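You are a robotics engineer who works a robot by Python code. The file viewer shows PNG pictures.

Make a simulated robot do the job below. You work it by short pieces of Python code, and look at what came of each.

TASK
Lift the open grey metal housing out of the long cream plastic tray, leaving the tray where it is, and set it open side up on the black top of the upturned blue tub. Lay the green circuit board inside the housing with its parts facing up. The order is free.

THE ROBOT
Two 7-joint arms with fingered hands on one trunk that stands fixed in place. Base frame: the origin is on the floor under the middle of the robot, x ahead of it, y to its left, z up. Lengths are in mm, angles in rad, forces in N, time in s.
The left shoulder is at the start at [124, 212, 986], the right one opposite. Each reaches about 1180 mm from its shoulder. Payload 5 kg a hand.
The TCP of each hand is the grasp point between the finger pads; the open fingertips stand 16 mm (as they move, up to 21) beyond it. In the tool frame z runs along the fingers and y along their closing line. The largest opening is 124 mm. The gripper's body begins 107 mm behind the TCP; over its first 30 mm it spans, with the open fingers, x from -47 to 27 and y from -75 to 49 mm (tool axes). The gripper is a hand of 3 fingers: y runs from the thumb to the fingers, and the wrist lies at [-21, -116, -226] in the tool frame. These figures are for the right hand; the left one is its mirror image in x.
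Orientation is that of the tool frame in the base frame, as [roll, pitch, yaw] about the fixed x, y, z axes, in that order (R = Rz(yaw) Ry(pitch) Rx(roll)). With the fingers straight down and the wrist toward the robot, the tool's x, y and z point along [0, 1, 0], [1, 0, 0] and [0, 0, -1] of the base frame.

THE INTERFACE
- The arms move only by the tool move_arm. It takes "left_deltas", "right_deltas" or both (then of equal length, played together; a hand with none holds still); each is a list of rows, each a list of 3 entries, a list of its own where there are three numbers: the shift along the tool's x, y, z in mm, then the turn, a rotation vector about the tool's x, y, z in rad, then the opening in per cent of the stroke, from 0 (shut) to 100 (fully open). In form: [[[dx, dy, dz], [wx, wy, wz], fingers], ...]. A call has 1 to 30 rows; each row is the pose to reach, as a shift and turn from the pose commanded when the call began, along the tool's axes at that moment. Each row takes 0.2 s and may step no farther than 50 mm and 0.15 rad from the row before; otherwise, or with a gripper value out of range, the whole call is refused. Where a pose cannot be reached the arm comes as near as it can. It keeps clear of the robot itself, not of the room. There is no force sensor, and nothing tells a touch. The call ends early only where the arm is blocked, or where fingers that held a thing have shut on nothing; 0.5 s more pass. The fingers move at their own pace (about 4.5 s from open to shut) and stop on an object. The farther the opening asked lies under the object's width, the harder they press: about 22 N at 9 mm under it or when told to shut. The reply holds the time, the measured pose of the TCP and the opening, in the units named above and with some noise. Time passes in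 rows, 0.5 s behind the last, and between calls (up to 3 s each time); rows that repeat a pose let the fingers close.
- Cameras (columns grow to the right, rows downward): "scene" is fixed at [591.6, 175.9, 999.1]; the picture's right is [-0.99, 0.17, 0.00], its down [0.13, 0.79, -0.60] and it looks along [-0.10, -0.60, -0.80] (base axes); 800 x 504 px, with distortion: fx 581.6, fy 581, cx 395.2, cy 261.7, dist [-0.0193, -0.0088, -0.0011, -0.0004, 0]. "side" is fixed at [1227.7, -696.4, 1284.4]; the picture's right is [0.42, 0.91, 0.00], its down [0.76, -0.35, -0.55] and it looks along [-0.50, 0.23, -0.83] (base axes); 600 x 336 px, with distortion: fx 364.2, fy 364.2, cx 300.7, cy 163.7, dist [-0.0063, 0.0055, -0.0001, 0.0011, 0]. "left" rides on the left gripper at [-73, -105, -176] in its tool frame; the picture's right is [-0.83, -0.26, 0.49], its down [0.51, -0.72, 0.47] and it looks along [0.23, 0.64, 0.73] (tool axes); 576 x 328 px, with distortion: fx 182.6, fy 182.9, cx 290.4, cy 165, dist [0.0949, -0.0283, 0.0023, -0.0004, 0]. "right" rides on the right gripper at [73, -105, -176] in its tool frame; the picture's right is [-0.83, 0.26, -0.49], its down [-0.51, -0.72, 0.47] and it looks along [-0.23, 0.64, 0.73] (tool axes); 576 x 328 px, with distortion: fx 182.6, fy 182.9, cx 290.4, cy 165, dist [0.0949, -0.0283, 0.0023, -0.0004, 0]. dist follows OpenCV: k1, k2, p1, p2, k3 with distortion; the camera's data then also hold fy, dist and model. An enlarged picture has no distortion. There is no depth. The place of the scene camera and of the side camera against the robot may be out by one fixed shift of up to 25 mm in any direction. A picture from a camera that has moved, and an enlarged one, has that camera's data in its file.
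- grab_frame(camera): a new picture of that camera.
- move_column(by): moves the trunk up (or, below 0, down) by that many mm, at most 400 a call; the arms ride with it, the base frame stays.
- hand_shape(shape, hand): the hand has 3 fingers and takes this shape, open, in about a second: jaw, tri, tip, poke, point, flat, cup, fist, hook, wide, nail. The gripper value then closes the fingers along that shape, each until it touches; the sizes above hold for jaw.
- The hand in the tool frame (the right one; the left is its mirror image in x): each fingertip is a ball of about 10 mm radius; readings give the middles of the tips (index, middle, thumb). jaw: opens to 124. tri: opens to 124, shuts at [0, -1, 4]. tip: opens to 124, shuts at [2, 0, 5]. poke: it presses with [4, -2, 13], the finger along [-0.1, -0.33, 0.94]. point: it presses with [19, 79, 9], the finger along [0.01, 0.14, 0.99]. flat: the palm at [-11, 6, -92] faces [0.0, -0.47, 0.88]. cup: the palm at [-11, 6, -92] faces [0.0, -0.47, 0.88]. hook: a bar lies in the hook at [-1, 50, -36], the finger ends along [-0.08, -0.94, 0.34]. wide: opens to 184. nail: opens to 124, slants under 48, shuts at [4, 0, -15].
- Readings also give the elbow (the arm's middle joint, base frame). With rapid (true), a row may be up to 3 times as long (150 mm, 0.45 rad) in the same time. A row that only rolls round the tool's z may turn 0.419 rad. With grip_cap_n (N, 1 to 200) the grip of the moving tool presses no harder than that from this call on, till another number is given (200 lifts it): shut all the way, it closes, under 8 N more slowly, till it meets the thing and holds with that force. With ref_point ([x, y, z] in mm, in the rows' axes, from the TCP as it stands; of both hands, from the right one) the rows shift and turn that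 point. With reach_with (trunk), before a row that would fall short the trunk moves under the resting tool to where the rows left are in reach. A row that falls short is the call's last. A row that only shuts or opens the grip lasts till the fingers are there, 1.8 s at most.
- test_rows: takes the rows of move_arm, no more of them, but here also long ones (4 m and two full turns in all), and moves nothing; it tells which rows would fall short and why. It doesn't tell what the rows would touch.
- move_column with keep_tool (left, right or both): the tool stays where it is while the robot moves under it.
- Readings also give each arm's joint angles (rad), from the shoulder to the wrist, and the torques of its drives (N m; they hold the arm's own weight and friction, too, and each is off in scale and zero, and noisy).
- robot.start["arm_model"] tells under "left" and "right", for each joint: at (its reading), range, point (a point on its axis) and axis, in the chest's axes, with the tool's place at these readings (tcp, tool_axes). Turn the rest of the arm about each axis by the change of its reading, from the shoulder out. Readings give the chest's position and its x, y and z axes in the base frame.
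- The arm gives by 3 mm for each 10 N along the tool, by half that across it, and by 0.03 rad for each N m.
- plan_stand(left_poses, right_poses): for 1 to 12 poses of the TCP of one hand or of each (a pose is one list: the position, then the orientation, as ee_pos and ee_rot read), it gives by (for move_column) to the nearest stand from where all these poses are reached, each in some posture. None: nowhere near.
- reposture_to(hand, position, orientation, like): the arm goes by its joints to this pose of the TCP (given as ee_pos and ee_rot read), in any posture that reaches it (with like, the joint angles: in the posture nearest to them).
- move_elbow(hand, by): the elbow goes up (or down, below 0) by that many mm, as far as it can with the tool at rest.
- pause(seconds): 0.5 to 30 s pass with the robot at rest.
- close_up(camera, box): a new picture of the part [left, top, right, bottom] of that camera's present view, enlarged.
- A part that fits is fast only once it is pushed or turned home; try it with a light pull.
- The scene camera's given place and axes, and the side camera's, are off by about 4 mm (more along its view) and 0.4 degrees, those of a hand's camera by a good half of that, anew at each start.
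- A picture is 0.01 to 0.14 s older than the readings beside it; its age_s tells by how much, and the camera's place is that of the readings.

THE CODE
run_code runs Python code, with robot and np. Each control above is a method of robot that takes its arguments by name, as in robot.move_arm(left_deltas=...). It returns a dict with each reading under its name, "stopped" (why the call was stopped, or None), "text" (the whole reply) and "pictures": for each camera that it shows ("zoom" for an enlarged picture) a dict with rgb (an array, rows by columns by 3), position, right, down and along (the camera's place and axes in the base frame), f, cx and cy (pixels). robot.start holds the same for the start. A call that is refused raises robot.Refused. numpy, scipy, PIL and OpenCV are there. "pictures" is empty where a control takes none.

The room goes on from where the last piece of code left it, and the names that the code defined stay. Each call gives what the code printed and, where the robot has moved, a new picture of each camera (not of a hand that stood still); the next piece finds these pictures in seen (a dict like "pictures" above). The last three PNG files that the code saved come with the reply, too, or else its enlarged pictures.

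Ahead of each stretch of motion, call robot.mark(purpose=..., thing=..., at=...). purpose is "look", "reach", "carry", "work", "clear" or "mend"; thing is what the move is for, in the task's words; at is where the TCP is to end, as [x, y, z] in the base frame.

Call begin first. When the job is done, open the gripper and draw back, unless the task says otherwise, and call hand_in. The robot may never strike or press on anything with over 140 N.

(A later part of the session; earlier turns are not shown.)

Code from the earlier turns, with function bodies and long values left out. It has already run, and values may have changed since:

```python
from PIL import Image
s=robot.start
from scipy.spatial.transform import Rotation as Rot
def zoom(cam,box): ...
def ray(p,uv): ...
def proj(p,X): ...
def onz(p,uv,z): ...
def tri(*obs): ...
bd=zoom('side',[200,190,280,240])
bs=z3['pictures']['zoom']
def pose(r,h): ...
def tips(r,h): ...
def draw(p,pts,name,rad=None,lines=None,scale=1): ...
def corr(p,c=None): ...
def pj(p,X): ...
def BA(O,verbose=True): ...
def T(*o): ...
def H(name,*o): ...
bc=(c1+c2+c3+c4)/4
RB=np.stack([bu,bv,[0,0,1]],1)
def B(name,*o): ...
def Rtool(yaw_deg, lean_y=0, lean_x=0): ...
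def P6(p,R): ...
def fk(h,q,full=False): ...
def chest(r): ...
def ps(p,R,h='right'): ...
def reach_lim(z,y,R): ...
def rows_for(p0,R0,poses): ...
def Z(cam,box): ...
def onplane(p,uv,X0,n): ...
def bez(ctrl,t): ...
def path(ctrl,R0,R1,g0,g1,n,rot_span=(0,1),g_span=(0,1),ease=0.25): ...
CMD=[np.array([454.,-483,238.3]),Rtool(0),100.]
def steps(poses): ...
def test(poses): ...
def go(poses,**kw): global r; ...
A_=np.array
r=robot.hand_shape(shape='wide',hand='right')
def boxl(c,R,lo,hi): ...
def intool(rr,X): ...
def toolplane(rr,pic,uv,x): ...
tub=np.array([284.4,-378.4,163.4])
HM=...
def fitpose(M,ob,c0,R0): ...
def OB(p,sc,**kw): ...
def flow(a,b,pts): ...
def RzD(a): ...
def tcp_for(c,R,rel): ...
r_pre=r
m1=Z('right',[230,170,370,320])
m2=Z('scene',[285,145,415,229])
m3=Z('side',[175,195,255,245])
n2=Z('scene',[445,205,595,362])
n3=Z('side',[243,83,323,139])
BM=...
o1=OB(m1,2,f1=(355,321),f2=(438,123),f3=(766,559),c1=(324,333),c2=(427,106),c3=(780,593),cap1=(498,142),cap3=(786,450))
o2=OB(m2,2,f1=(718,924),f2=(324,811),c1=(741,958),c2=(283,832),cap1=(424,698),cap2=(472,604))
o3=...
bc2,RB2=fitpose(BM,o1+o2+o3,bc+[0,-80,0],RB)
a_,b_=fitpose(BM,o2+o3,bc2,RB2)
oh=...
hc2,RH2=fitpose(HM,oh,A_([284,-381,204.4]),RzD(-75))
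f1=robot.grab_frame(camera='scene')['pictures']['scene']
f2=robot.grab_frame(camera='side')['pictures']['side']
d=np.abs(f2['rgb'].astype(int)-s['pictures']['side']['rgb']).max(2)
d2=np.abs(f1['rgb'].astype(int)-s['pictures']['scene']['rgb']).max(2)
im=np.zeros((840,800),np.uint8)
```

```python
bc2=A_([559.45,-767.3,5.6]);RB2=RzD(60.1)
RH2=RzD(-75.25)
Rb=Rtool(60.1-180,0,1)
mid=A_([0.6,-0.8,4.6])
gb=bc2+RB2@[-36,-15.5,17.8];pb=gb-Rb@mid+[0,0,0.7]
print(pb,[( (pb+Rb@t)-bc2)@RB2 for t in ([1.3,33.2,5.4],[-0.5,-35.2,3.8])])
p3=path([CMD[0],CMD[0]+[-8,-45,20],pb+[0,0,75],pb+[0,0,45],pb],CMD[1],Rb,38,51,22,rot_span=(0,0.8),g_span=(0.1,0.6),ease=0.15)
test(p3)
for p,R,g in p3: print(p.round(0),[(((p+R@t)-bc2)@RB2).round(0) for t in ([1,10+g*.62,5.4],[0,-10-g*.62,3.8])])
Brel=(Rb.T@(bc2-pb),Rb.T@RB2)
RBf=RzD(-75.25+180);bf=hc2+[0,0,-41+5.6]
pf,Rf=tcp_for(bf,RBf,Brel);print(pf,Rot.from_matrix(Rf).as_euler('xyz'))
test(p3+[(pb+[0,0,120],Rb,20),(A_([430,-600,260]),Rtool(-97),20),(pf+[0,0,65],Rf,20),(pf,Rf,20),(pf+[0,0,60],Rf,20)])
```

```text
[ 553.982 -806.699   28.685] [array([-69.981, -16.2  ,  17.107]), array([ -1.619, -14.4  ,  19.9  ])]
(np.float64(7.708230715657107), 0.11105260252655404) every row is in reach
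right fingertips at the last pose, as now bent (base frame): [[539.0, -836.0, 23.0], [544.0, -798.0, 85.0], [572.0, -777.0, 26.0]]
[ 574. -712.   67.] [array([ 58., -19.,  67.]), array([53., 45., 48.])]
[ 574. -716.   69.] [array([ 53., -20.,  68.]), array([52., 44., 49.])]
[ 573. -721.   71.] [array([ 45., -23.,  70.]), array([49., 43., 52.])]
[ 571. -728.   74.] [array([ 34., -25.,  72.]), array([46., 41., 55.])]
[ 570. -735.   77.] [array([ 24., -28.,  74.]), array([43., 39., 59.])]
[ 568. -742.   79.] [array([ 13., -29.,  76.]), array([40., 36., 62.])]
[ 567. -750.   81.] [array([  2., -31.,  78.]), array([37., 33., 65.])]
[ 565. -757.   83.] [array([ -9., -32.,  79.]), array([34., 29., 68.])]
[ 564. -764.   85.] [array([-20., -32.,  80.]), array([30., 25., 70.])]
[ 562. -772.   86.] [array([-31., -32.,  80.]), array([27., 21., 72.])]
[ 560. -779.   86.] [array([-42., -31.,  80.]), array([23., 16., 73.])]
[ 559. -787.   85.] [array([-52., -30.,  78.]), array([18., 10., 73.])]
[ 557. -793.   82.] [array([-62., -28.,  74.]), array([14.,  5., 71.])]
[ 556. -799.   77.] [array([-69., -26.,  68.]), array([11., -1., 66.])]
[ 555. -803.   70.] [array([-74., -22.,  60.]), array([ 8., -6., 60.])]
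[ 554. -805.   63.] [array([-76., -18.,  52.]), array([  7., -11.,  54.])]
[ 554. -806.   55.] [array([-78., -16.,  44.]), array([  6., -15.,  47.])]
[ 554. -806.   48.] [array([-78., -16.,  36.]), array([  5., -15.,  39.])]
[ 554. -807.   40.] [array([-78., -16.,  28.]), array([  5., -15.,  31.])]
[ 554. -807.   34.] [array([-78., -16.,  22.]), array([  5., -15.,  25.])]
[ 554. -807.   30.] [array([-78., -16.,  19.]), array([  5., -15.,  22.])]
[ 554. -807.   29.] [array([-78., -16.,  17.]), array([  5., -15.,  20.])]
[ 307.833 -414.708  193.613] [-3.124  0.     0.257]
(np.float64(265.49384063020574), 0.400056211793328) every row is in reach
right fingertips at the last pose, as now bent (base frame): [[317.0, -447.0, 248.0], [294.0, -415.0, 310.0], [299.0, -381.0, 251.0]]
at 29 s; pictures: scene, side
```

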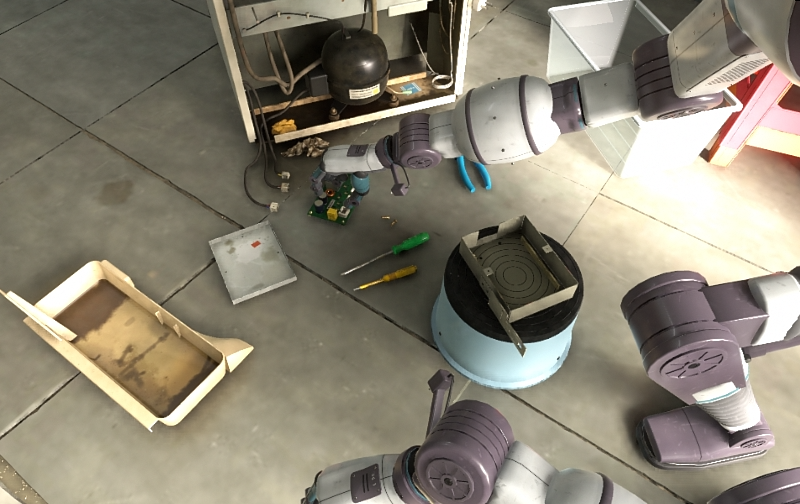

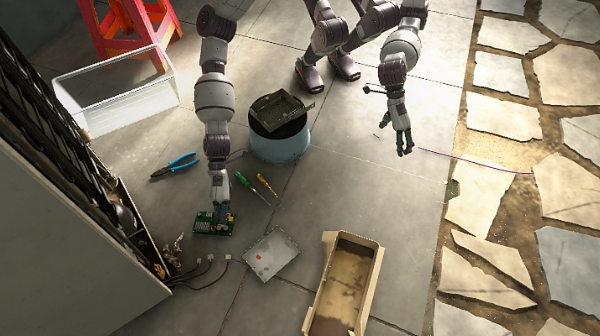

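```python
p3=path([CMD[0],CMD[0]+[-8,-45,8],pb+[0,0,52],pb+[0,0,40],pb],CMD[1],Rb,38,51,20,rot_span=(0,0.76),g_span=(0.1,0.6),ease=0.15)
print(steps(p3))
robot.mark(purpose='reach',thing='green circuit board',at=[float(a) for a in pb])
go(p3)
print((tips(r,'right')-bc2)@RB2)
def BLs(c,R): return boxl(c,R,[-75,-46,-1.6],[75,46,0])+boxl(c,R,[-59.5,-38.1,0],[-12.4,-8,23.7])
m1=Z('right',[200,120,380,300]);m2=Z('scene',[275,140,405,230]);m3=Z('side',[175,190,255,245])
for p,n in [(m1,'a'),(m2,'b'),(m3,'c')]: draw(corr(p),tips(r,'right'),n+'.png',10,BLs(bc2,RB2),scale=2)
```

```text
(np.float64(7.653221971066473), 0.12858722397811512)
time: 33.0
right_ee_pos: [555.0, -808.6, 31.1]
right_ee_rot: [-3.123, 0.0, -0.519]
right_opening: 63.0
right_shape: tip
right_fingertips: [[0.0, 41.4, 4.8], [-13.1, -4.0, -57.4], [0.6, -41.9, 3.6]]
right_joint angles: [1.127, 0.293, 0.857, 0.922, -0.677, -1.164, 1.415]
right_joint torques: [17.69, 22.08, -0.77, 14.28, -0.32, 0.01, -0.22]
right_elbow: [321.5, -376.4, 396.0]
right joints allow a turn about the tool's z of: [0.698, -2.443]
trunk travel left (down, up): [-14.0, 550.0]
chest position: [156.0, 1.2, 836.5]
chest axes: [[0.6735, -0.0004, -0.7392], [0.0, 1.0, -0.0005], [0.7392, 0.0003, 0.6735]]
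stopped None err [ 1.018 -1.901  2.415] [ 0.001 -0.001  0.003]
[[-79.325 -16.848  19.931]
 [-35.126  -3.622  82.964]
 [  3.94  -17.21   22.68 ]]
at 33 s; pictures: scene, right, side, a.png, b.png, c.png
```

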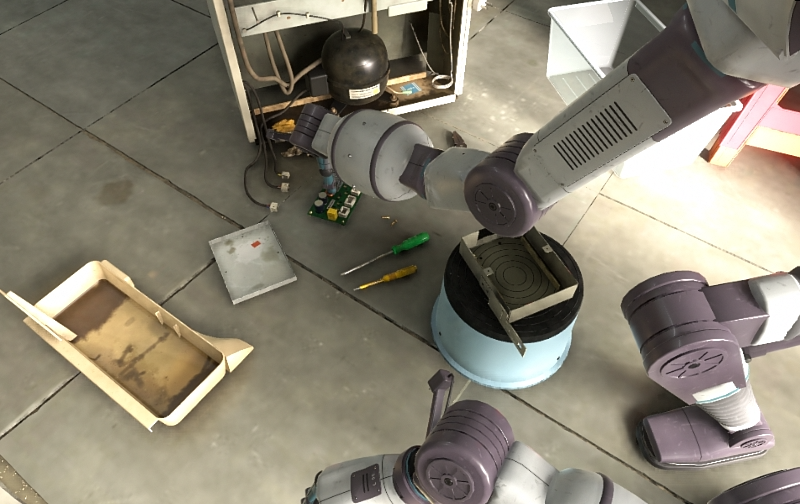

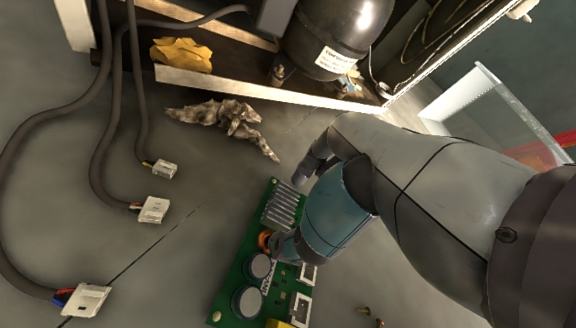

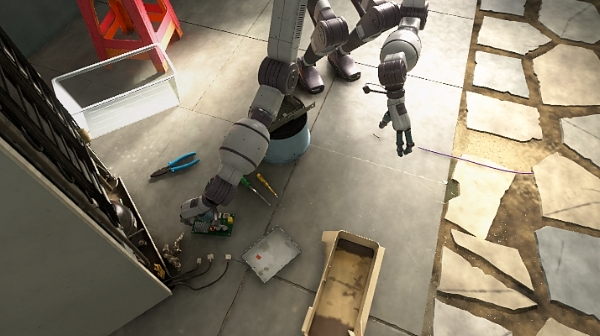

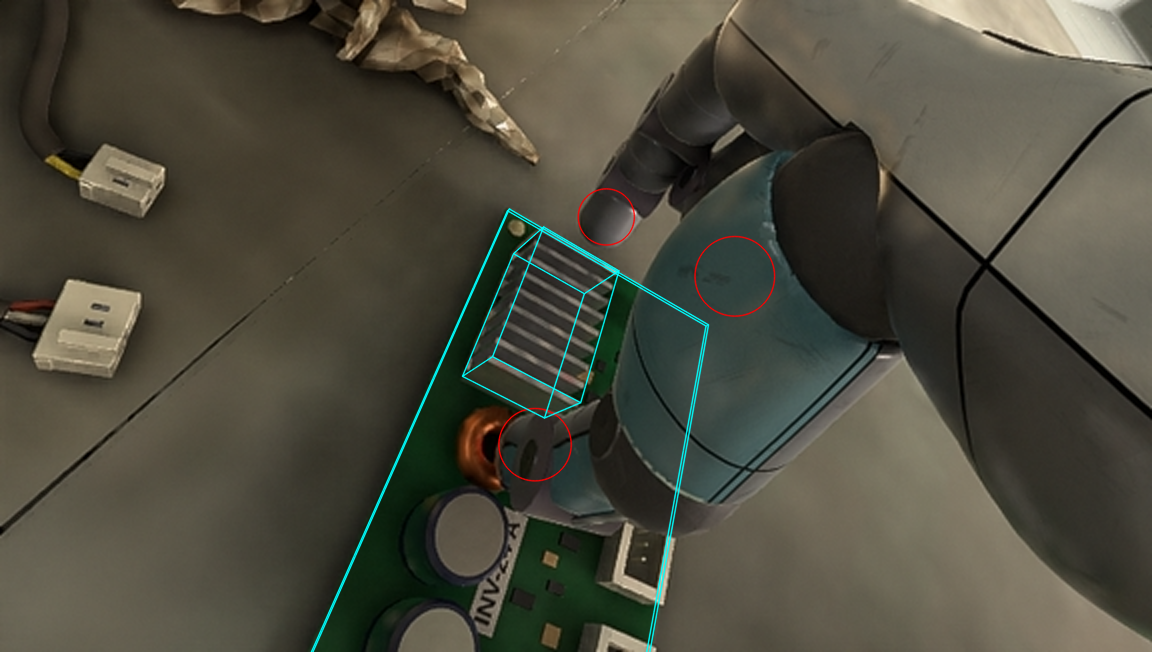

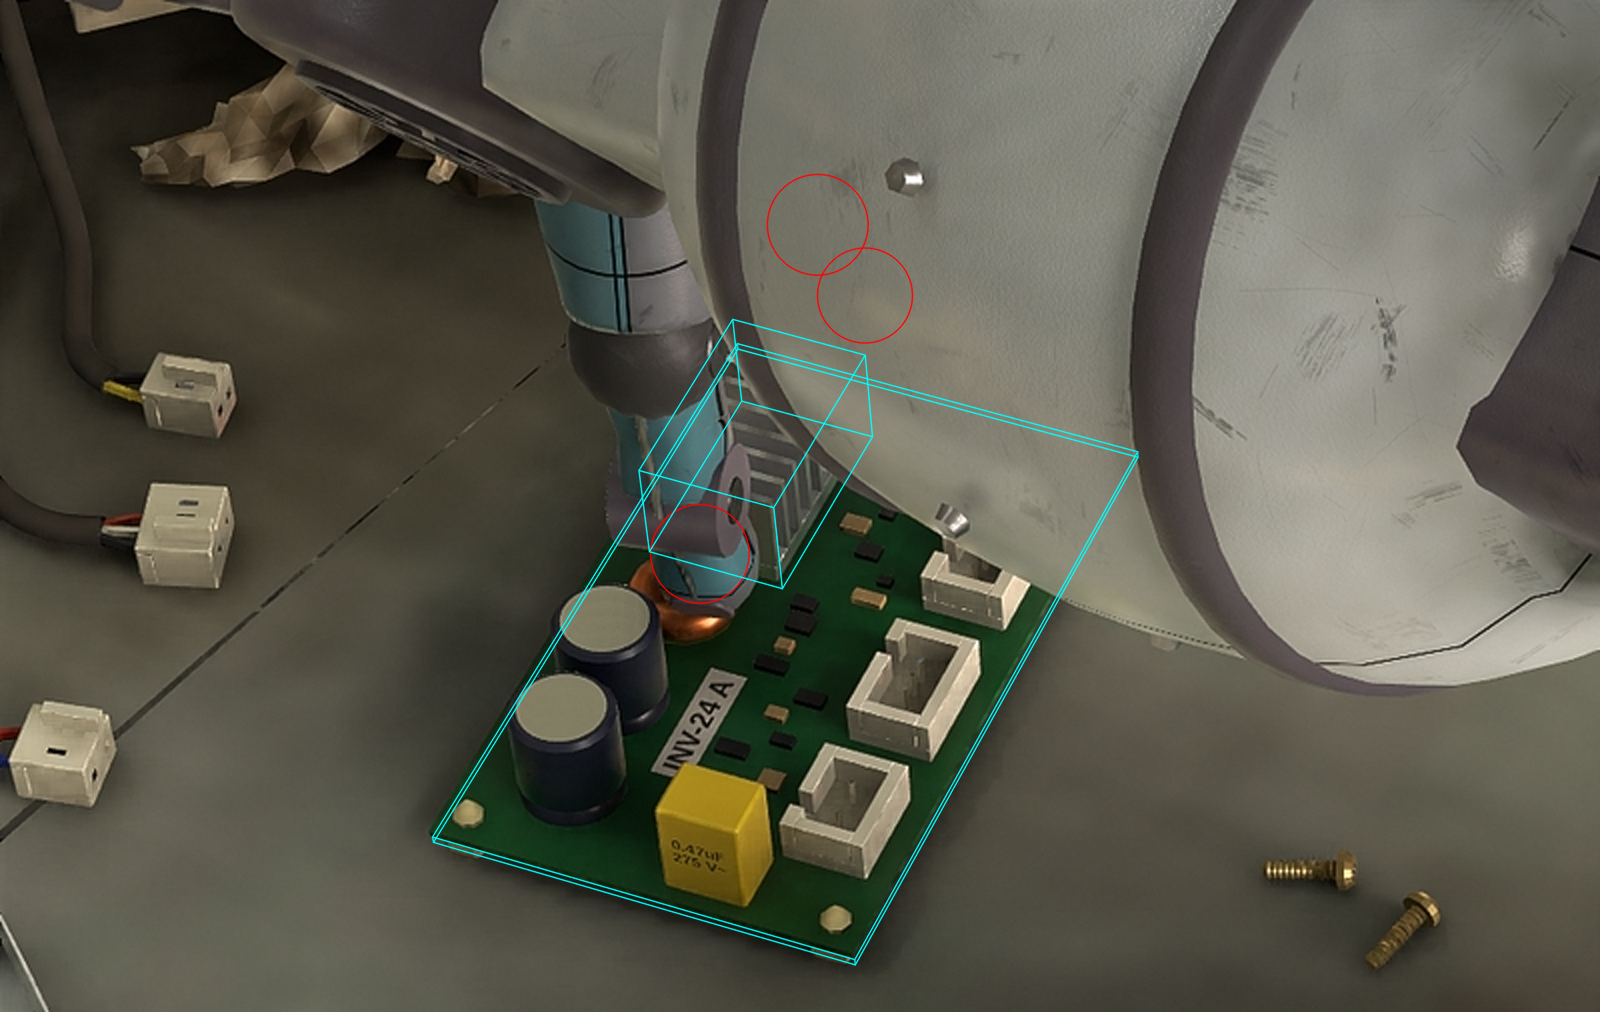

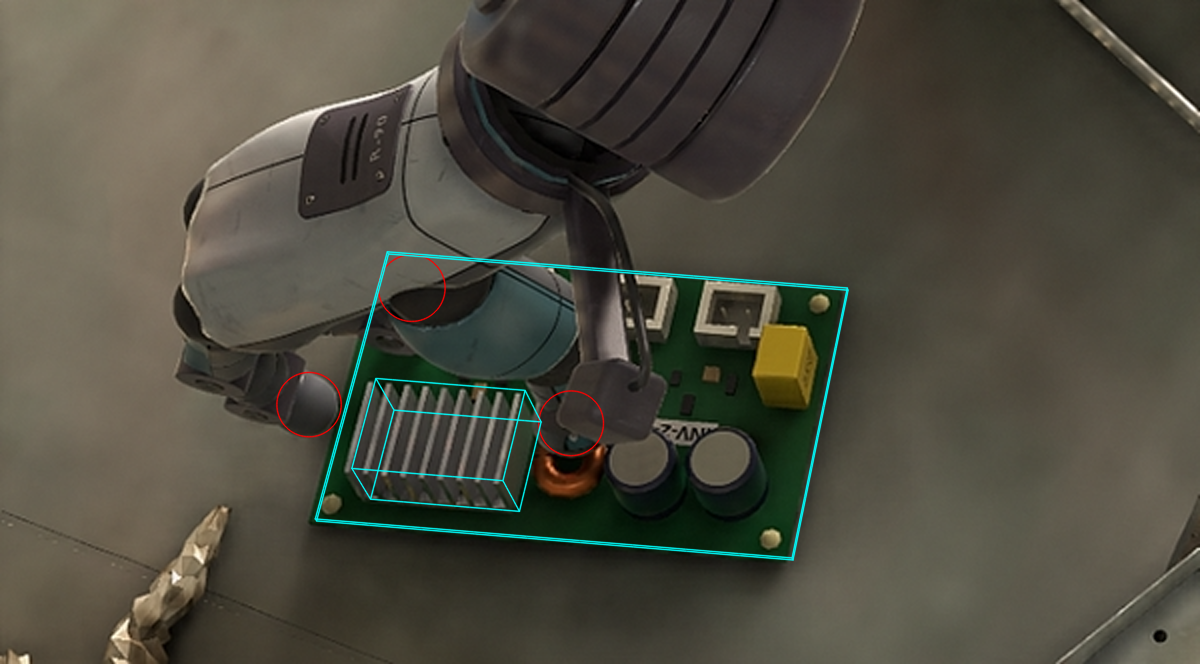

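```python
X,e=T((o2[0][0],A_((557,578))/2),(o3[0][0],A_((574,438))/2));print('toroid',(X-bc2)@RB2,e)
X,e=T((bs,(293.5,239)),(bd,(272.5,201.5)));print('toroid',(X-bc)@RB,e)
def wrist_tq(rr):
    cp,cR=chest(rr);X,Rt,pts,ax=fk('right',rr['right_joint angles'],True);pts=cp+pts@cR.T;ax=ax@cR.T
    p,R=pose(rr,'right');com=p+R@[-5,-55,-140]
    g=[-np.cross(com-pts[i],[0,0,-19.5])@ax[i] for i in (4,5,6)]
    th=tips(rr,'right')[2];c=[-np.cross(th-pts[i],[0,0,10.])@ax[i] for i in range(7)]
    return np.round(g,2),rr['right_joint torques'],np.round(c,2)
for x in [s,r_pre,r]: print(*wrist_tq(x))
l1=Z('left',[520,0,576,60])
m2b=Z('scene',[310,170,355,205]);m1b=Z('right',[245,210,305,275])
for p,n in [(m1b,'a'),(m2b,'b')]: draw(corr(p),[],n+'.png',10,[],scale=1.5)
```

```text
toroid [  3.492 -22.289   7.299] [0.6 0.6]
toroid [  3.374 -22.229   6.308] [0.3 0.3]
[ 143.95 1198.29  188.83] [-3.48, 19.05, 12.1, 13.12, 0.22, 1.16, -0.23] [-2578.54 -1942.5  -3138.73 -3441.66  -142.23  -459.83  -124.64]
[ 115.64 1559.19  224.93] [2.15, 27.4, 11.79, 11.95, 0.19, 1.34, -0.1] [-3741.97 -4459.11 -3822.91 -3869.06   -49.16 -1381.06  -152.1 ]
[-947.72  462.53  201.68] [17.69, 22.08, -0.77, 14.28, -0.32, 0.01, -0.22] [-4068.64 -5377.01   387.78 -4681.71   561.31  -298.29  -135.97]
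at 33 s; pictures: a.png, b.png
```

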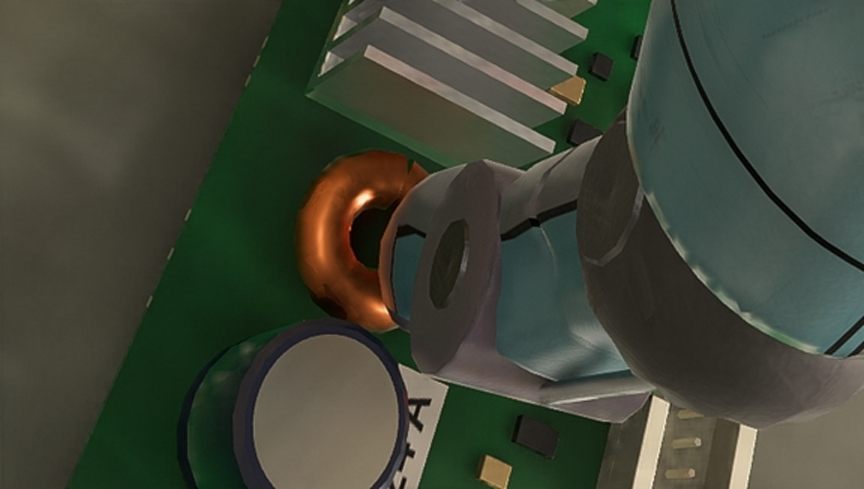

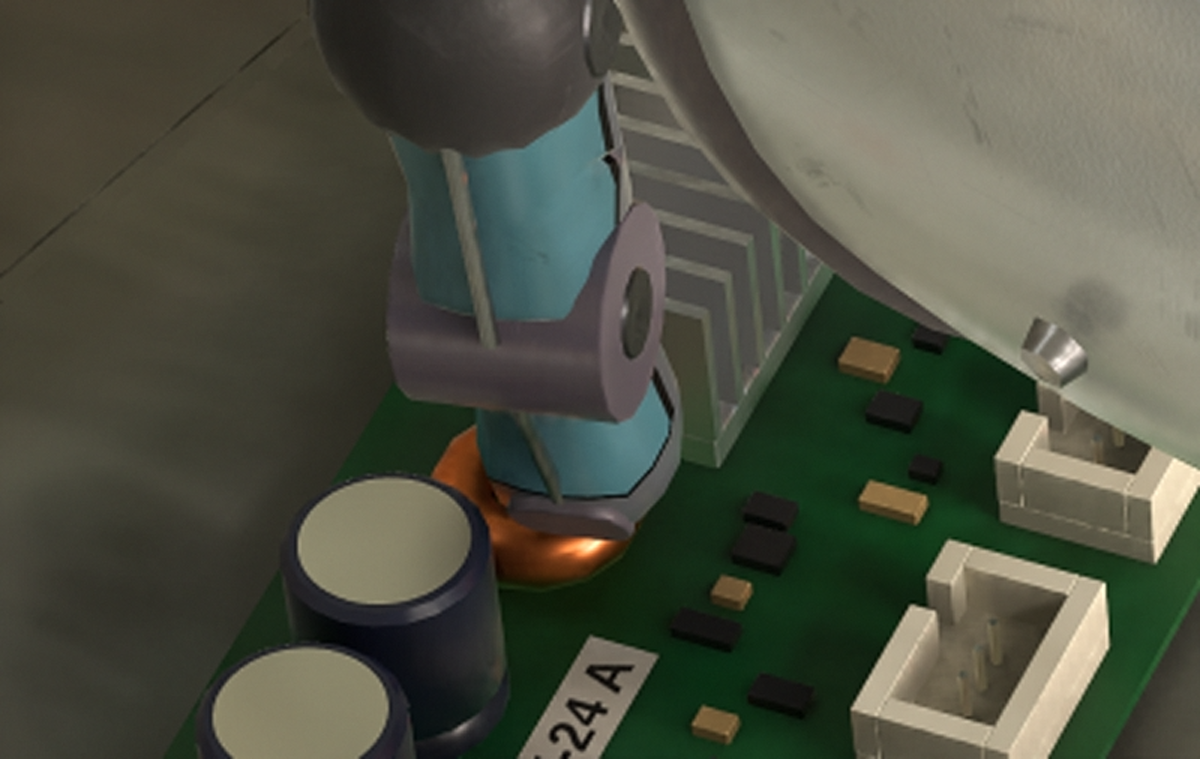

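```python
Rb=Rtool(60.1-180,0,7)
th=bc2+RB2@[-2.6,-14.3,22.4]
pb=th-Rb@[0.3,-34.0,3.7]+[0,0,0.3]
print(pb,[((pb+Rb@t)-bc2)@RB2 for t in ([0.8,33.2,5.2],[0.3,-34,3.7],[0.3,-41.9,3.6],[0.8,41.4,4.8])])
p4=path([CMD[0],pb],CMD[1],Rb,51,48,3,ease=0.3)+[(pb,Rb,24)]
Brel=(Rb.T@(bc2-pb),Rb.T@RB2);pf,Rf=tcp_for(bf,RBf,Brel)
t=robot.test_rows(right_deltas=rows_for(CMD[0],CMD[1],p4+[(pb+[0,0,120],Rb,20),(A_([430,-600,260]),Rtool(-97,0,7),20),(pf+[0,0,65],Rf,20),(pf,Rf,20)]))['text'];print(t)
if t.startswith('every'):
    go(p4)
    print((tips(r,'right')-bc2)@RB2);print(*wrist_tq(r))
    m1=Z('right',[200,120,380,300]);m2=Z('scene',[275,140,405,230]);m3=Z('side',[175,190,255,245])
    for p,n in [(m1,'a'),(m2,'b'),(m3,'c')]: draw(corr(p),tips(r,'right'),n+'.png',10,BLs(bc2,RB2),scale=1.5)
```

```text
[ 553.243 -806.178   27.829] [array([-69.116, -14.8  ,  13.022]), array([ -2.6, -14.3,  22.7]), array([  5.229, -14.3  ,  23.762]), array([-77.304, -14.8  ,  12.419])]
every row is in reach
right fingertips at the last pose, as now bent (base frame): [[317.0, -454.0, 182.0], [295.0, -421.0, 249.0], [296.0, -374.0, 194.0]]
time: 35.0
right_ee_pos: [554.1, -806.1, 28.7]
right_ee_rot: [-3.021, 0.0, -0.519]
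right_opening: 43.2
right_shape: tip
right_fingertips: [[0.9, 31.9, 5.2], [-13.4, -4.1, -62.5], [0.0, -32.9, 4.3]]
right_joint angles: [1.133, 0.307, 0.906, 0.92, -0.578, -1.173, 1.326]
right_joint torques: [19.08, 26.69, -1.54, 17.15, -0.67, 0.2, -0.3]
right_elbow: [321.9, -383.0, 398.0]
right joints allow a turn about the tool's z of: [0.698, -2.269]
trunk travel left (down, up): [-14.0, 550.0]
chest position: [156.2, 0.8, 836.4]
chest axes: [[0.6733, 0.0, -0.7394], [0.0, 1.0, 0.0], [0.7394, 0.0, 0.6733]]
stopped None err [0.857 0.078 0.871] [-0.001  0.001  0.003]
[[-67.343 -15.692  14.1  ]
 [-39.789  -1.313  85.639]
 [ -3.124 -14.609  22.789]]
[-732.04  516.47  170.3 ] [19.08, 26.69, -1.54, 17.15, -0.67, 0.2, -0.3] [-4008.91 -5409.61   388.38 -4638.97   396.95  -317.95  -112.41]
at 35 s; pictures: scene, right, side, a.png, b.png, c.png
```

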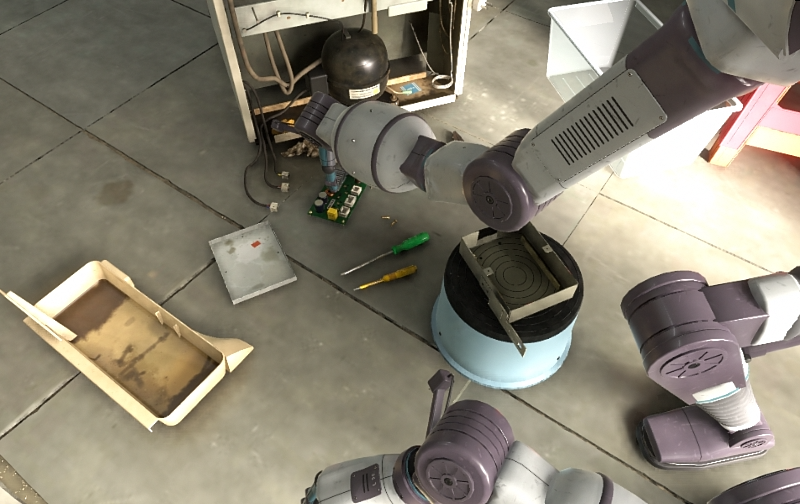

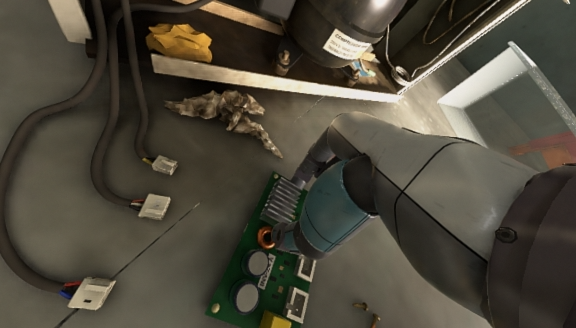

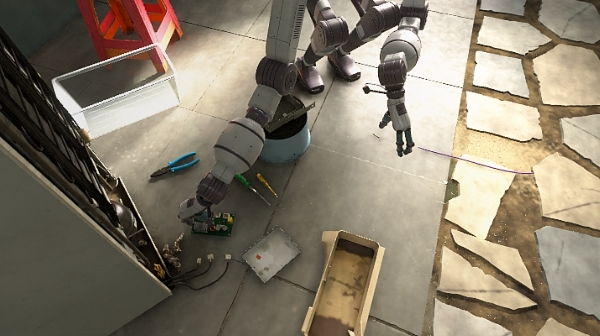

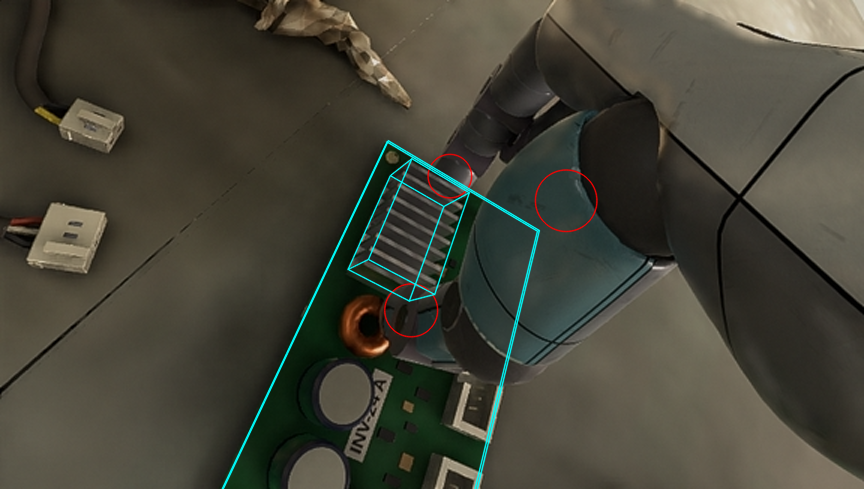

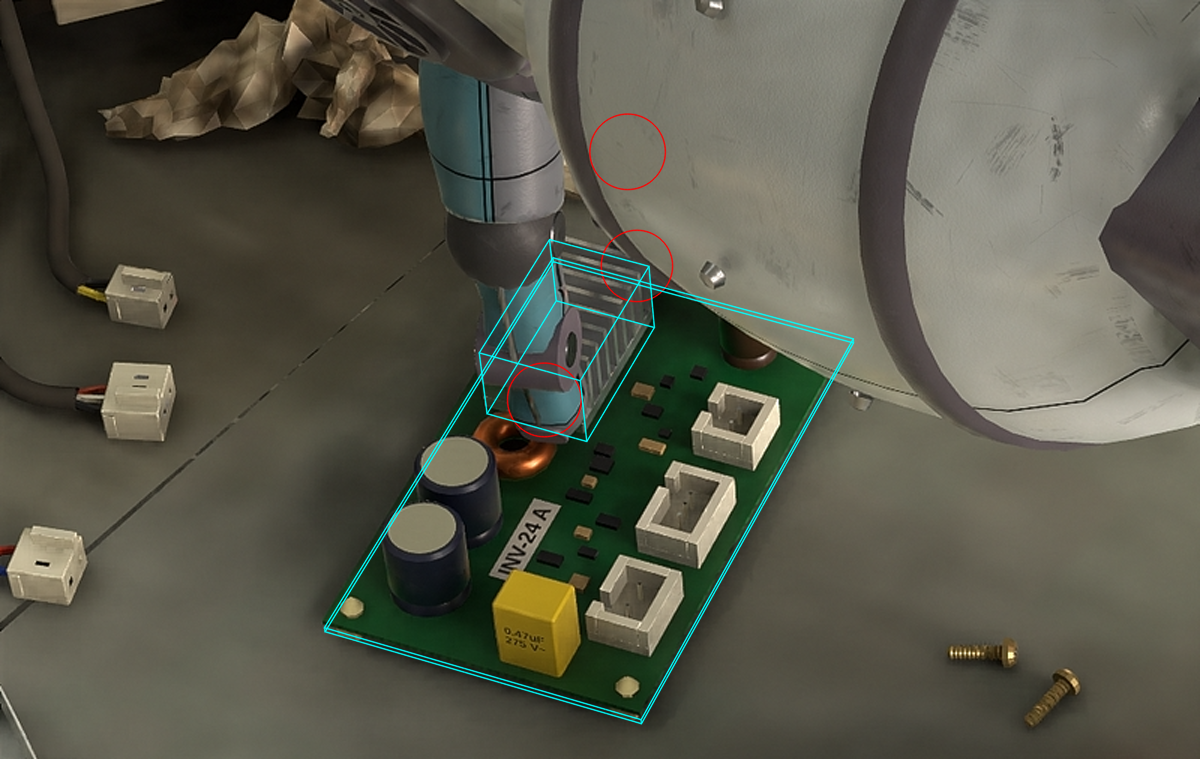

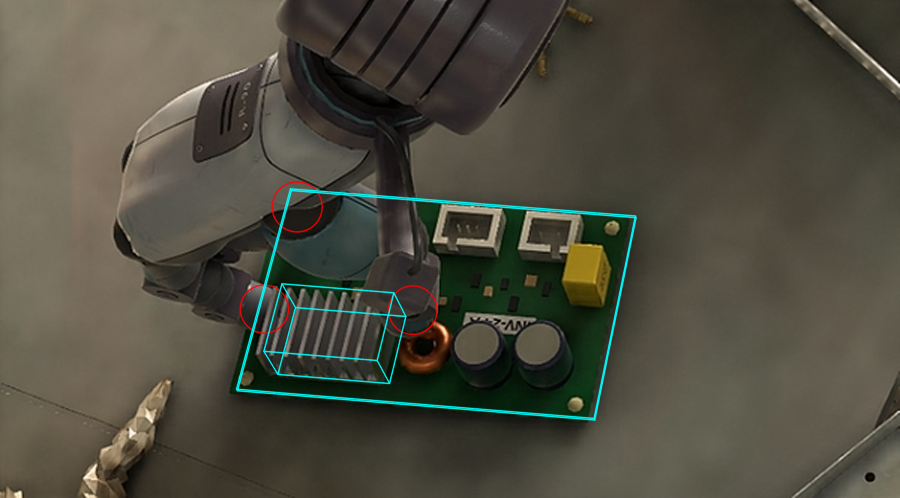

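```python
robot.mark(purpose='carry',thing='green circuit board',at=[float(a) for a in pf])
m1_0=m1
go(path([CMD[0],CMD[0]+[0,0,22]],Rb,Rb,24,24,4))
print(*wrist_tq(r))
m1=Z('right',[195,160,335,328]);m2=Z('scene',[285,135,405,225]);m3=Z('side',[175,190,255,245])
for p,n in [(m1,'a'),(m2,'b'),(m3,'c')]: draw(corr(p),[],n+'.png',10,[],scale=2)
```

```text
time: 36.3
right_ee_pos: [553.0, -805.7, 49.3]
right_ee_rot: [-3.021, 0.0, -0.519]
right_opening: 42.6
right_shape: tip
right_fingertips: [[0.5, 31.0, 5.4], [-12.9, -2.8, -67.4], [-0.1, -31.9, 2.5]]
right_joint angles: [1.122, 0.29, 0.909, 1.0, -0.567, -1.223, 1.293]
right_joint torques: [20.36, 27.14, -1.56, 17.84, -0.75, 0.34, -0.22]
right_elbow: [319.4, -375.4, 394.8]
right joints allow a turn about the tool's z of: [0.873, -2.443]
trunk travel left (down, up): [-14.0, 550.0]
chest position: [156.3, 0.7, 836.4]
chest axes: [[0.6732, 0.0001, -0.7395], [0.0, 1.0, 0.0001], [0.7395, -0.0001, 0.6732]]
stopped None err [-0.243  0.478 -0.529] [-0.001  0.001  0.003]
[-762.92  544.74  165.01] [20.36, 27.14, -1.56, 17.84, -0.75, 0.34, -0.22] [-3990.06 -5432.64   411.34 -4715.96   424.25  -336.06  -109.14]
at 36 s; pictures: scene, right, side, a.png, b.png, c.png
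```

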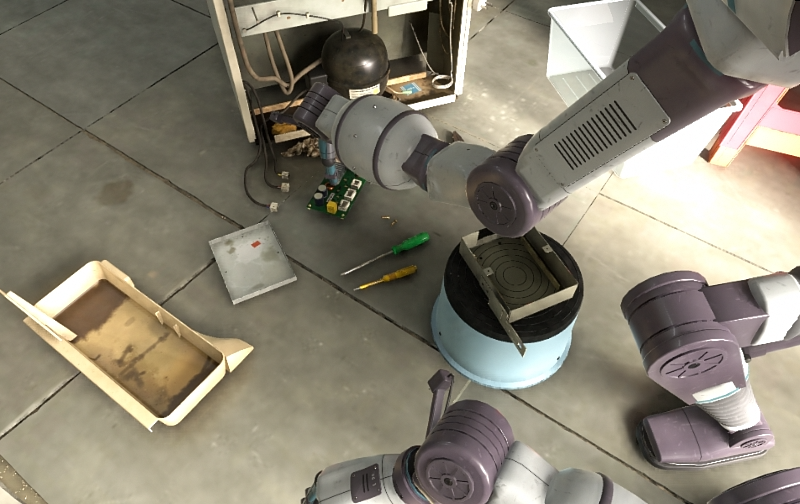

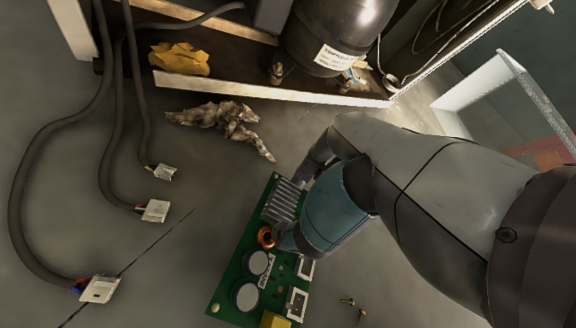

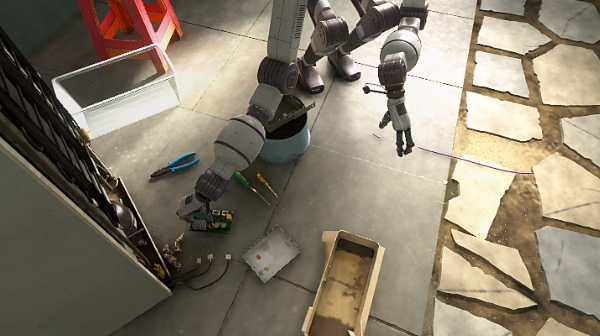

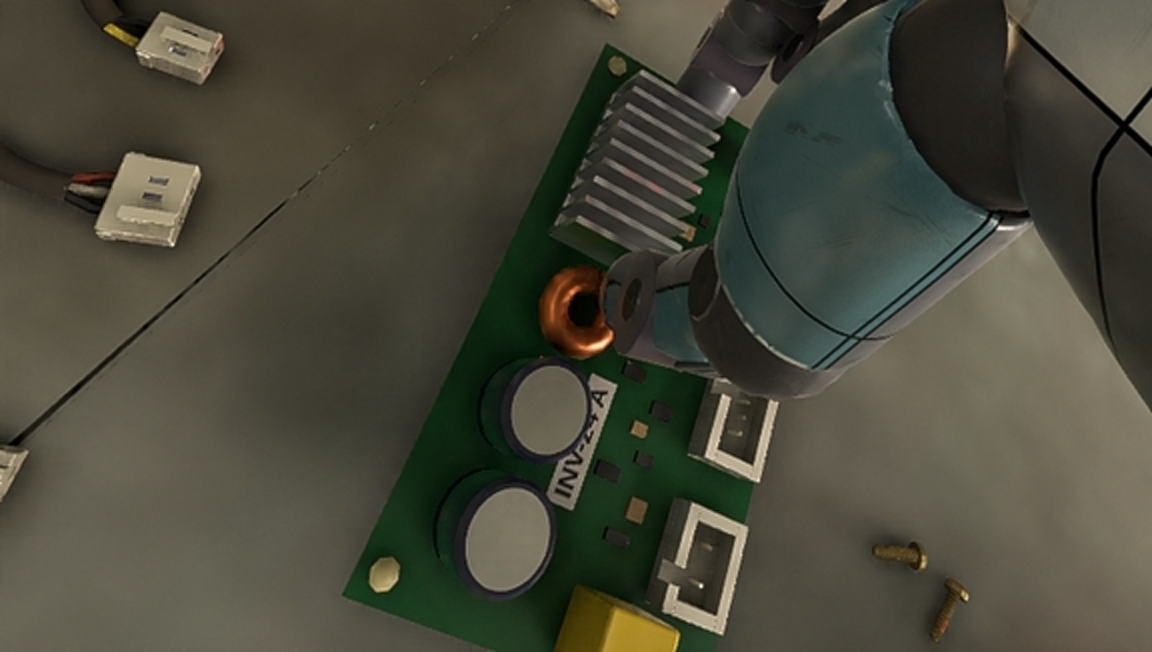

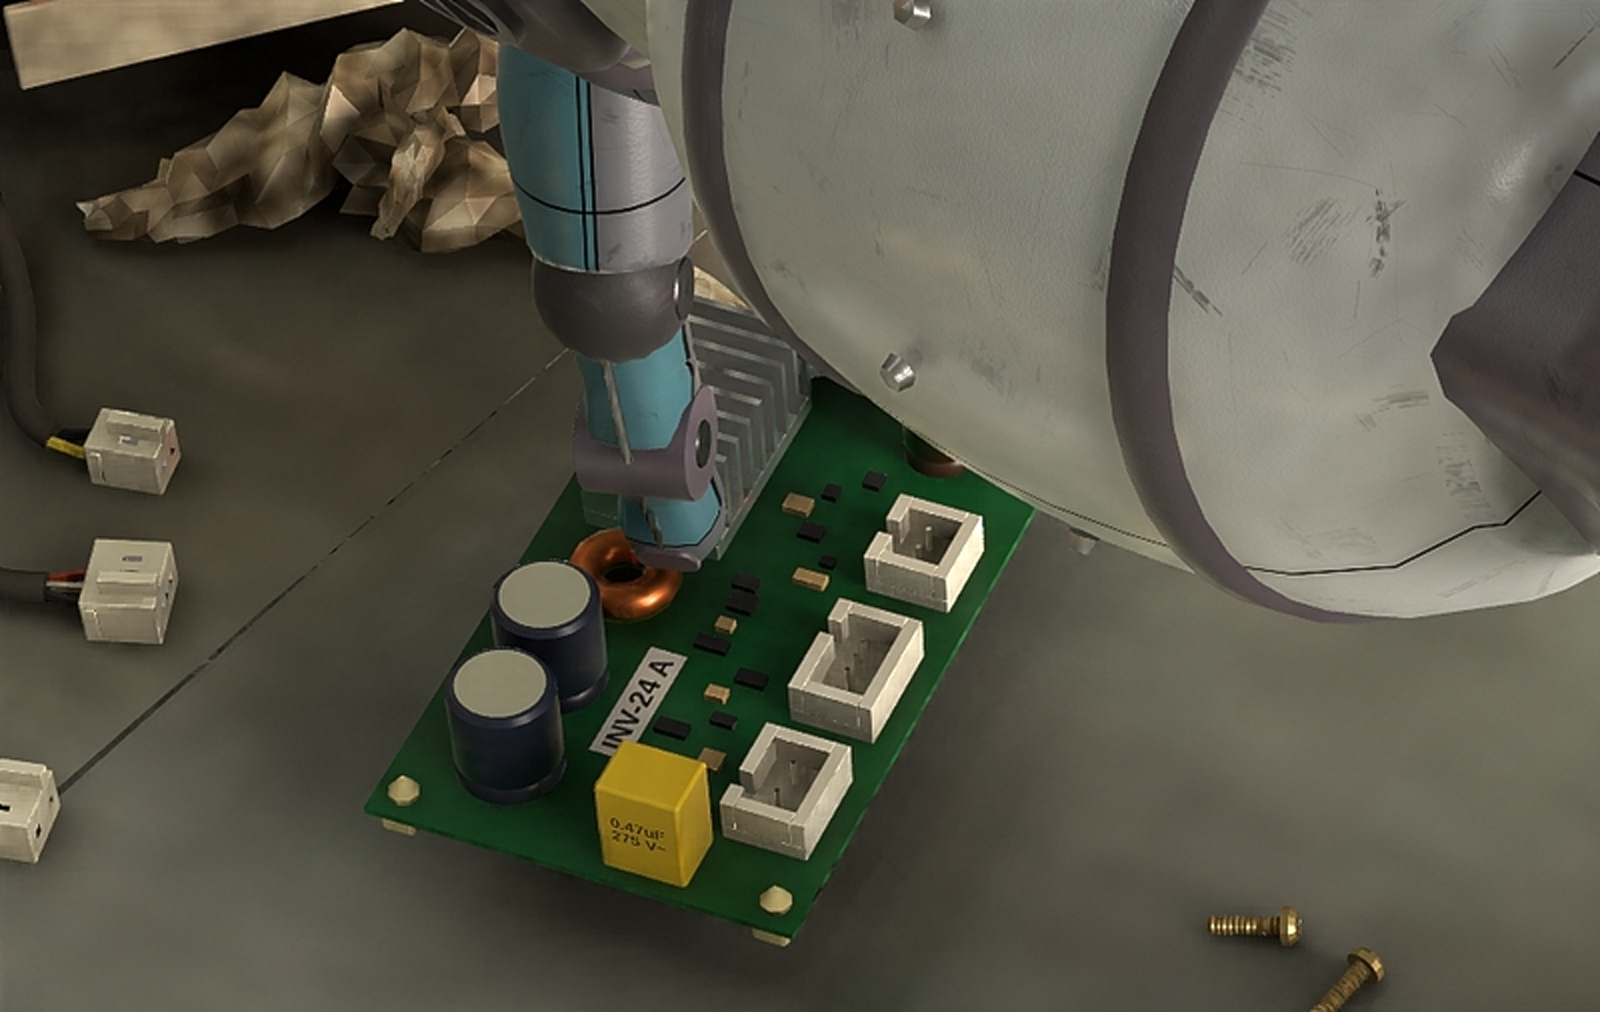

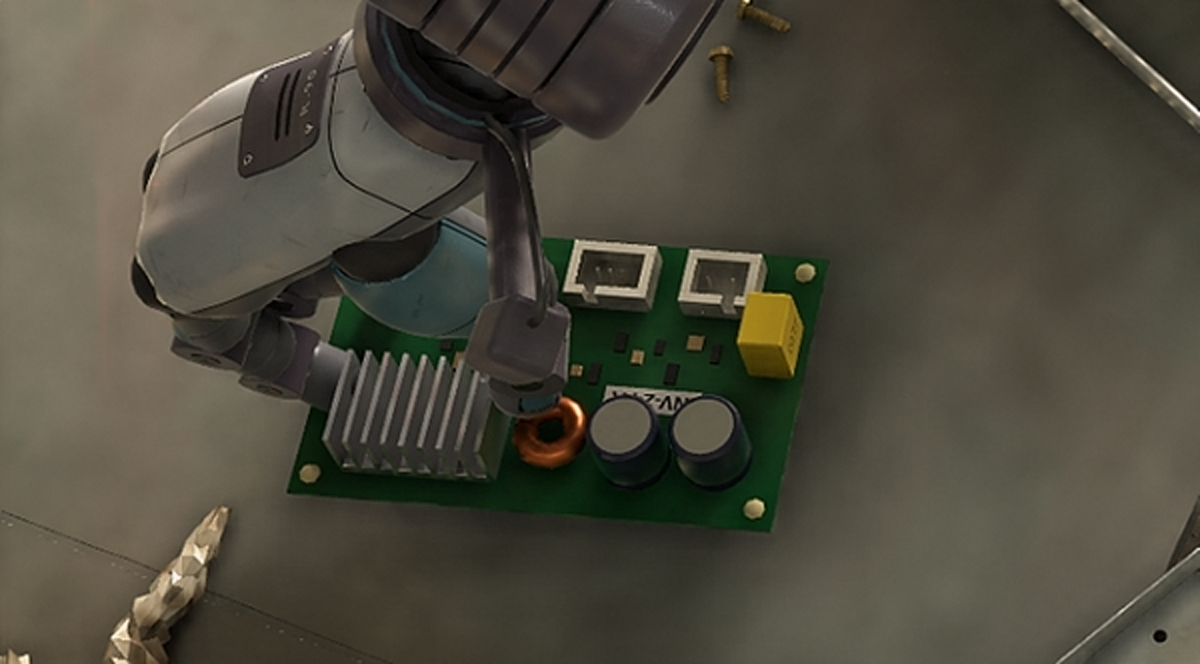

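```python
q1=OB(m1,2,f2=(385,574),f4=(617,65),c2=(343,595),c4=(606,43),cap1=(509,535),cap2=(550,411),hs3=(643,69),hs4=(724,121),hs1=(577,218))
q2=OB(m2,2,f1=(776,899),f2=(403,790),c1=(797,932),c2=(364,808),cap1=(499,683),cap2=(544,594))
q3=OB(m3,2,f1=(805,272),f2=(754,509),f4=(310,473),c1=(829,259),c2=(771,530),c4=(287,492),cap1=(700,426),cap2=(619,426),hs3=(324,437),hs4=(348,350))
b3,RB3=fitpose(BM,q1+q2+q3,bc2+[0,0,20],RB2);print(b3,Rot.from_matrix(RB3).as_euler('xyz',degrees=True))
print((tips(r,'right')-b3)@RB3)
a_,b_=fitpose(BM,q1,b3,RB3);print('hand only',a_,Rot.from_matrix(b_).as_euler('xyz',degrees=True));print((tips(r,'right')-a_)@b_)
pm,Rm=pose(r,'right');Brel=(Rm.T@(a_-pm),Rm.T@b_)
bf=hc2+RH2@[-1.5,0,-41+5.6]
pf,Rf=tcp_for(bf,RBf,Brel);print(pf)
pa=pf+[0,0,55]
p5=path([CMD[0],CMD[0]+[-5,10,170],A_([470,-680,300]),pa+[25,-40,50],pa],CMD[1],Rf,24,24,22,rot_span=(0.1,0.9),ease=0.3)
for p,R,g in p5:
    c=p+R@Brel[0];Rr=R@Brel[1];q=np.array([c+Rr@BM[k] for k in ['c1','c2','c3','c4']]);print(p.round(0),(q[:,2].min()-5.6).round(0),np.linalg.norm((q-tub)[:,:2],axis=1).min().round(0),(p+R@[-21,-116,-226]).round(0))
test(p5+[(pf,Rf,24)])
```

```text
res [-2.1 -3.9 -1.3 -3.  -0.8 -4.8 -1.1 -2.2 -1.5 -1.9 -1.  -5.2 -2.1 -2.4
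 -0.8 -3.3 -1.2 -3.4  1.4  0.5  0.1 -0.4 -1.3  1.1  1.2 -0.2  0.2 -0.6
  0.4 -0.7  2.4 -2.4  2.3 -1.7  1.6 -1.3  1.2 -1.8  1.5 -1.6  2.5 -1.7
  4.3 -2.   2.9 -2.1  2.  -0.4  2.5 -2. ]
[ 558.398 -768.517   27.709] [-0.571 -0.628 59.998]
[[-64.882 -14.689  13.067]
 [-39.312  -1.932  89.26 ]
 [ -2.68  -13.898  22.84 ]]
res [-0.9  0.1 -0.2 -0.4  0.4 -0.7 -0.   0.3 -0.   2.4  0.4 -1.3 -0.8  0.6
  0.5 -0.3  0.2  0.1]
hand only [ 557.836 -766.809   27.373] [-0.808 -0.573 59.952]
[[-66.076 -16.14   13.271]
 [-40.591  -3.68   89.541]
 [ -3.885 -15.341  23.108]]
[ 307.87  -412.097  192.596]
[ 553. -806.   55.] 26.0 405.0 [ 579. -719.  294.]
[ 553. -805.   66.] 37.0 404.0 [ 578. -718.  304.]
[ 551. -803.   81.] 52.0 402.0 [ 577. -716.  320.]
[ 549. -799.  101.] 72.0 397.0 [ 574. -712.  340.]
[ 544. -791.  126.] 97.0 386.0 [ 567. -704.  364.]
[ 536. -779.  154.] 125.0 367.0 [ 555. -691.  392.]
[ 525. -761.  182.] 153.0 341.0 [ 538. -671.  420.]
[ 510. -738.  207.] 178.0 310.0 [ 518. -647.  445.]
[ 494. -712.  227.] 199.0 276.0 [ 496. -621.  466.]
[ 476. -684.  244.] 215.0 240.0 [ 473. -593.  482.]
[ 458. -655.  256.] 228.0 203.0 [ 450. -564.  494.]
[ 439. -624.  266.] 238.0 165.0 [ 425. -534.  504.]
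[ 419. -594.  273.] 245.0 128.0 [ 401. -504.  510.]
[ 400. -562.  277.] 249.0 91.0 [ 376. -474.  515.]
[ 381. -531.  278.] 250.0 54.0 [ 352. -444.  516.]
[ 362. -500.  277.] 250.0 23.0 [ 328. -415.  515.]
[ 346. -474.  274.] 246.0 23.0 [ 308. -390.  512.]
[ 332. -452.  269.] 242.0 44.0 [ 292. -369.  507.]
[ 322. -435.  263.] 236.0 61.0 [ 282. -352.  501.]
[ 315. -423.  257.] 229.0 74.0 [ 274. -340.  495.]
[ 310. -415.  251.] 224.0 82.0 [ 269. -333.  489.]
[ 308. -412.  248.] 220.0 85.0 [ 267. -329.  485.]
(np.float64(55.0), 0.06175776873943281) every row is in reach
right fingertips at the last pose, as now bent (base frame): [[316.0, -441.0, 184.0], [297.0, -420.0, 260.0], [299.0, -381.0, 193.0]]
at 36 s; pictures: scene, side
```

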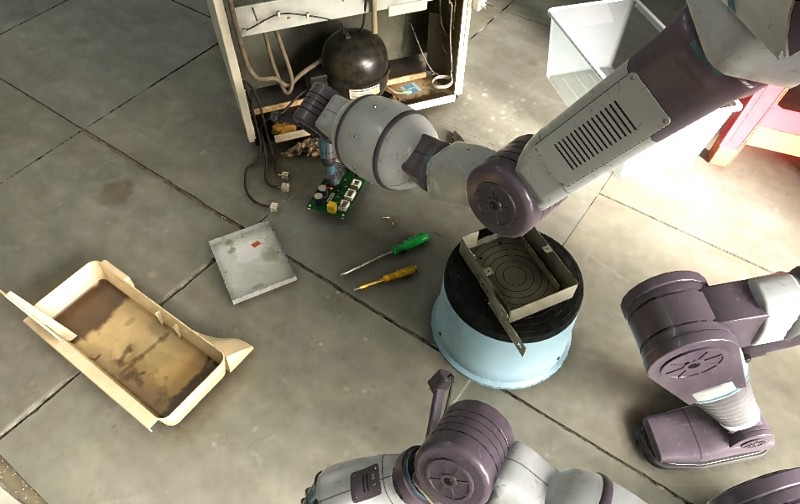

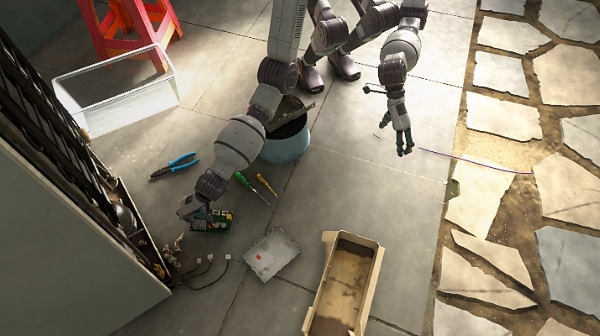

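```python
robot.mark(purpose='carry',thing='green circuit board',at=[float(a) for a in pf])
m1_1=m1
go(p5)
m1=Z('right',[195,160,335,328]);m2=Z('scene',[440,195,595,350]);m3=Z('side',[240,78,324,138])
print(flow(m1_1,m1,[uv for p,k,uv in q1]))
for p,n in [(m1,'a'),(m2,'b'),(m3,'c')]: draw(corr(p),[],n+'.png',10,[],scale=2)
```

```text
time: 41.1
right_ee_pos: [307.6, -413.3, 247.1]
right_ee_rot: [-3.031, 0.018, 0.261]
right_opening: 42.2
right_shape: tip
right_fingertips: [[0.5, 31.0, 5.4], [-11.9, -2.1, -71.0], [-1.0, -32.4, 3.7]]
right_joint angles: [-0.077, 0.23, 0.257, 2.477, -0.183, -1.484, 1.347]
right_joint torques: [-14.06, 7.34, 6.18, 16.88, -0.85, 0.29, -0.28]
right_elbow: [-178.1, -331.5, 505.3]
right joints allow a turn about the tool's z of: [0.698, -2.094]
trunk travel left (down, up): [-14.0, 550.0]
chest position: [156.3, 0.7, 836.2]
chest axes: [[0.6732, 0.0001, -0.7394], [0.0, 1.0, 0.0001], [0.7394, -0.0001, 0.6732]]
stopped None err [-0.27  -1.203 -0.496] [-0.001  0.004 -0.002]
[[-96.814  82.339]
 [  8.238  -7.452]
 [-62.997 114.024]
 [ 14.838  -9.359]
 [211.639  69.34 ]
 [ 22.829 134.442]
 [  5.609  -5.385]
 [ -4.434  -2.147]
 [  4.274  -9.391]]
at 41 s; pictures: scene, right, side, a.png, b.png, c.png
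```

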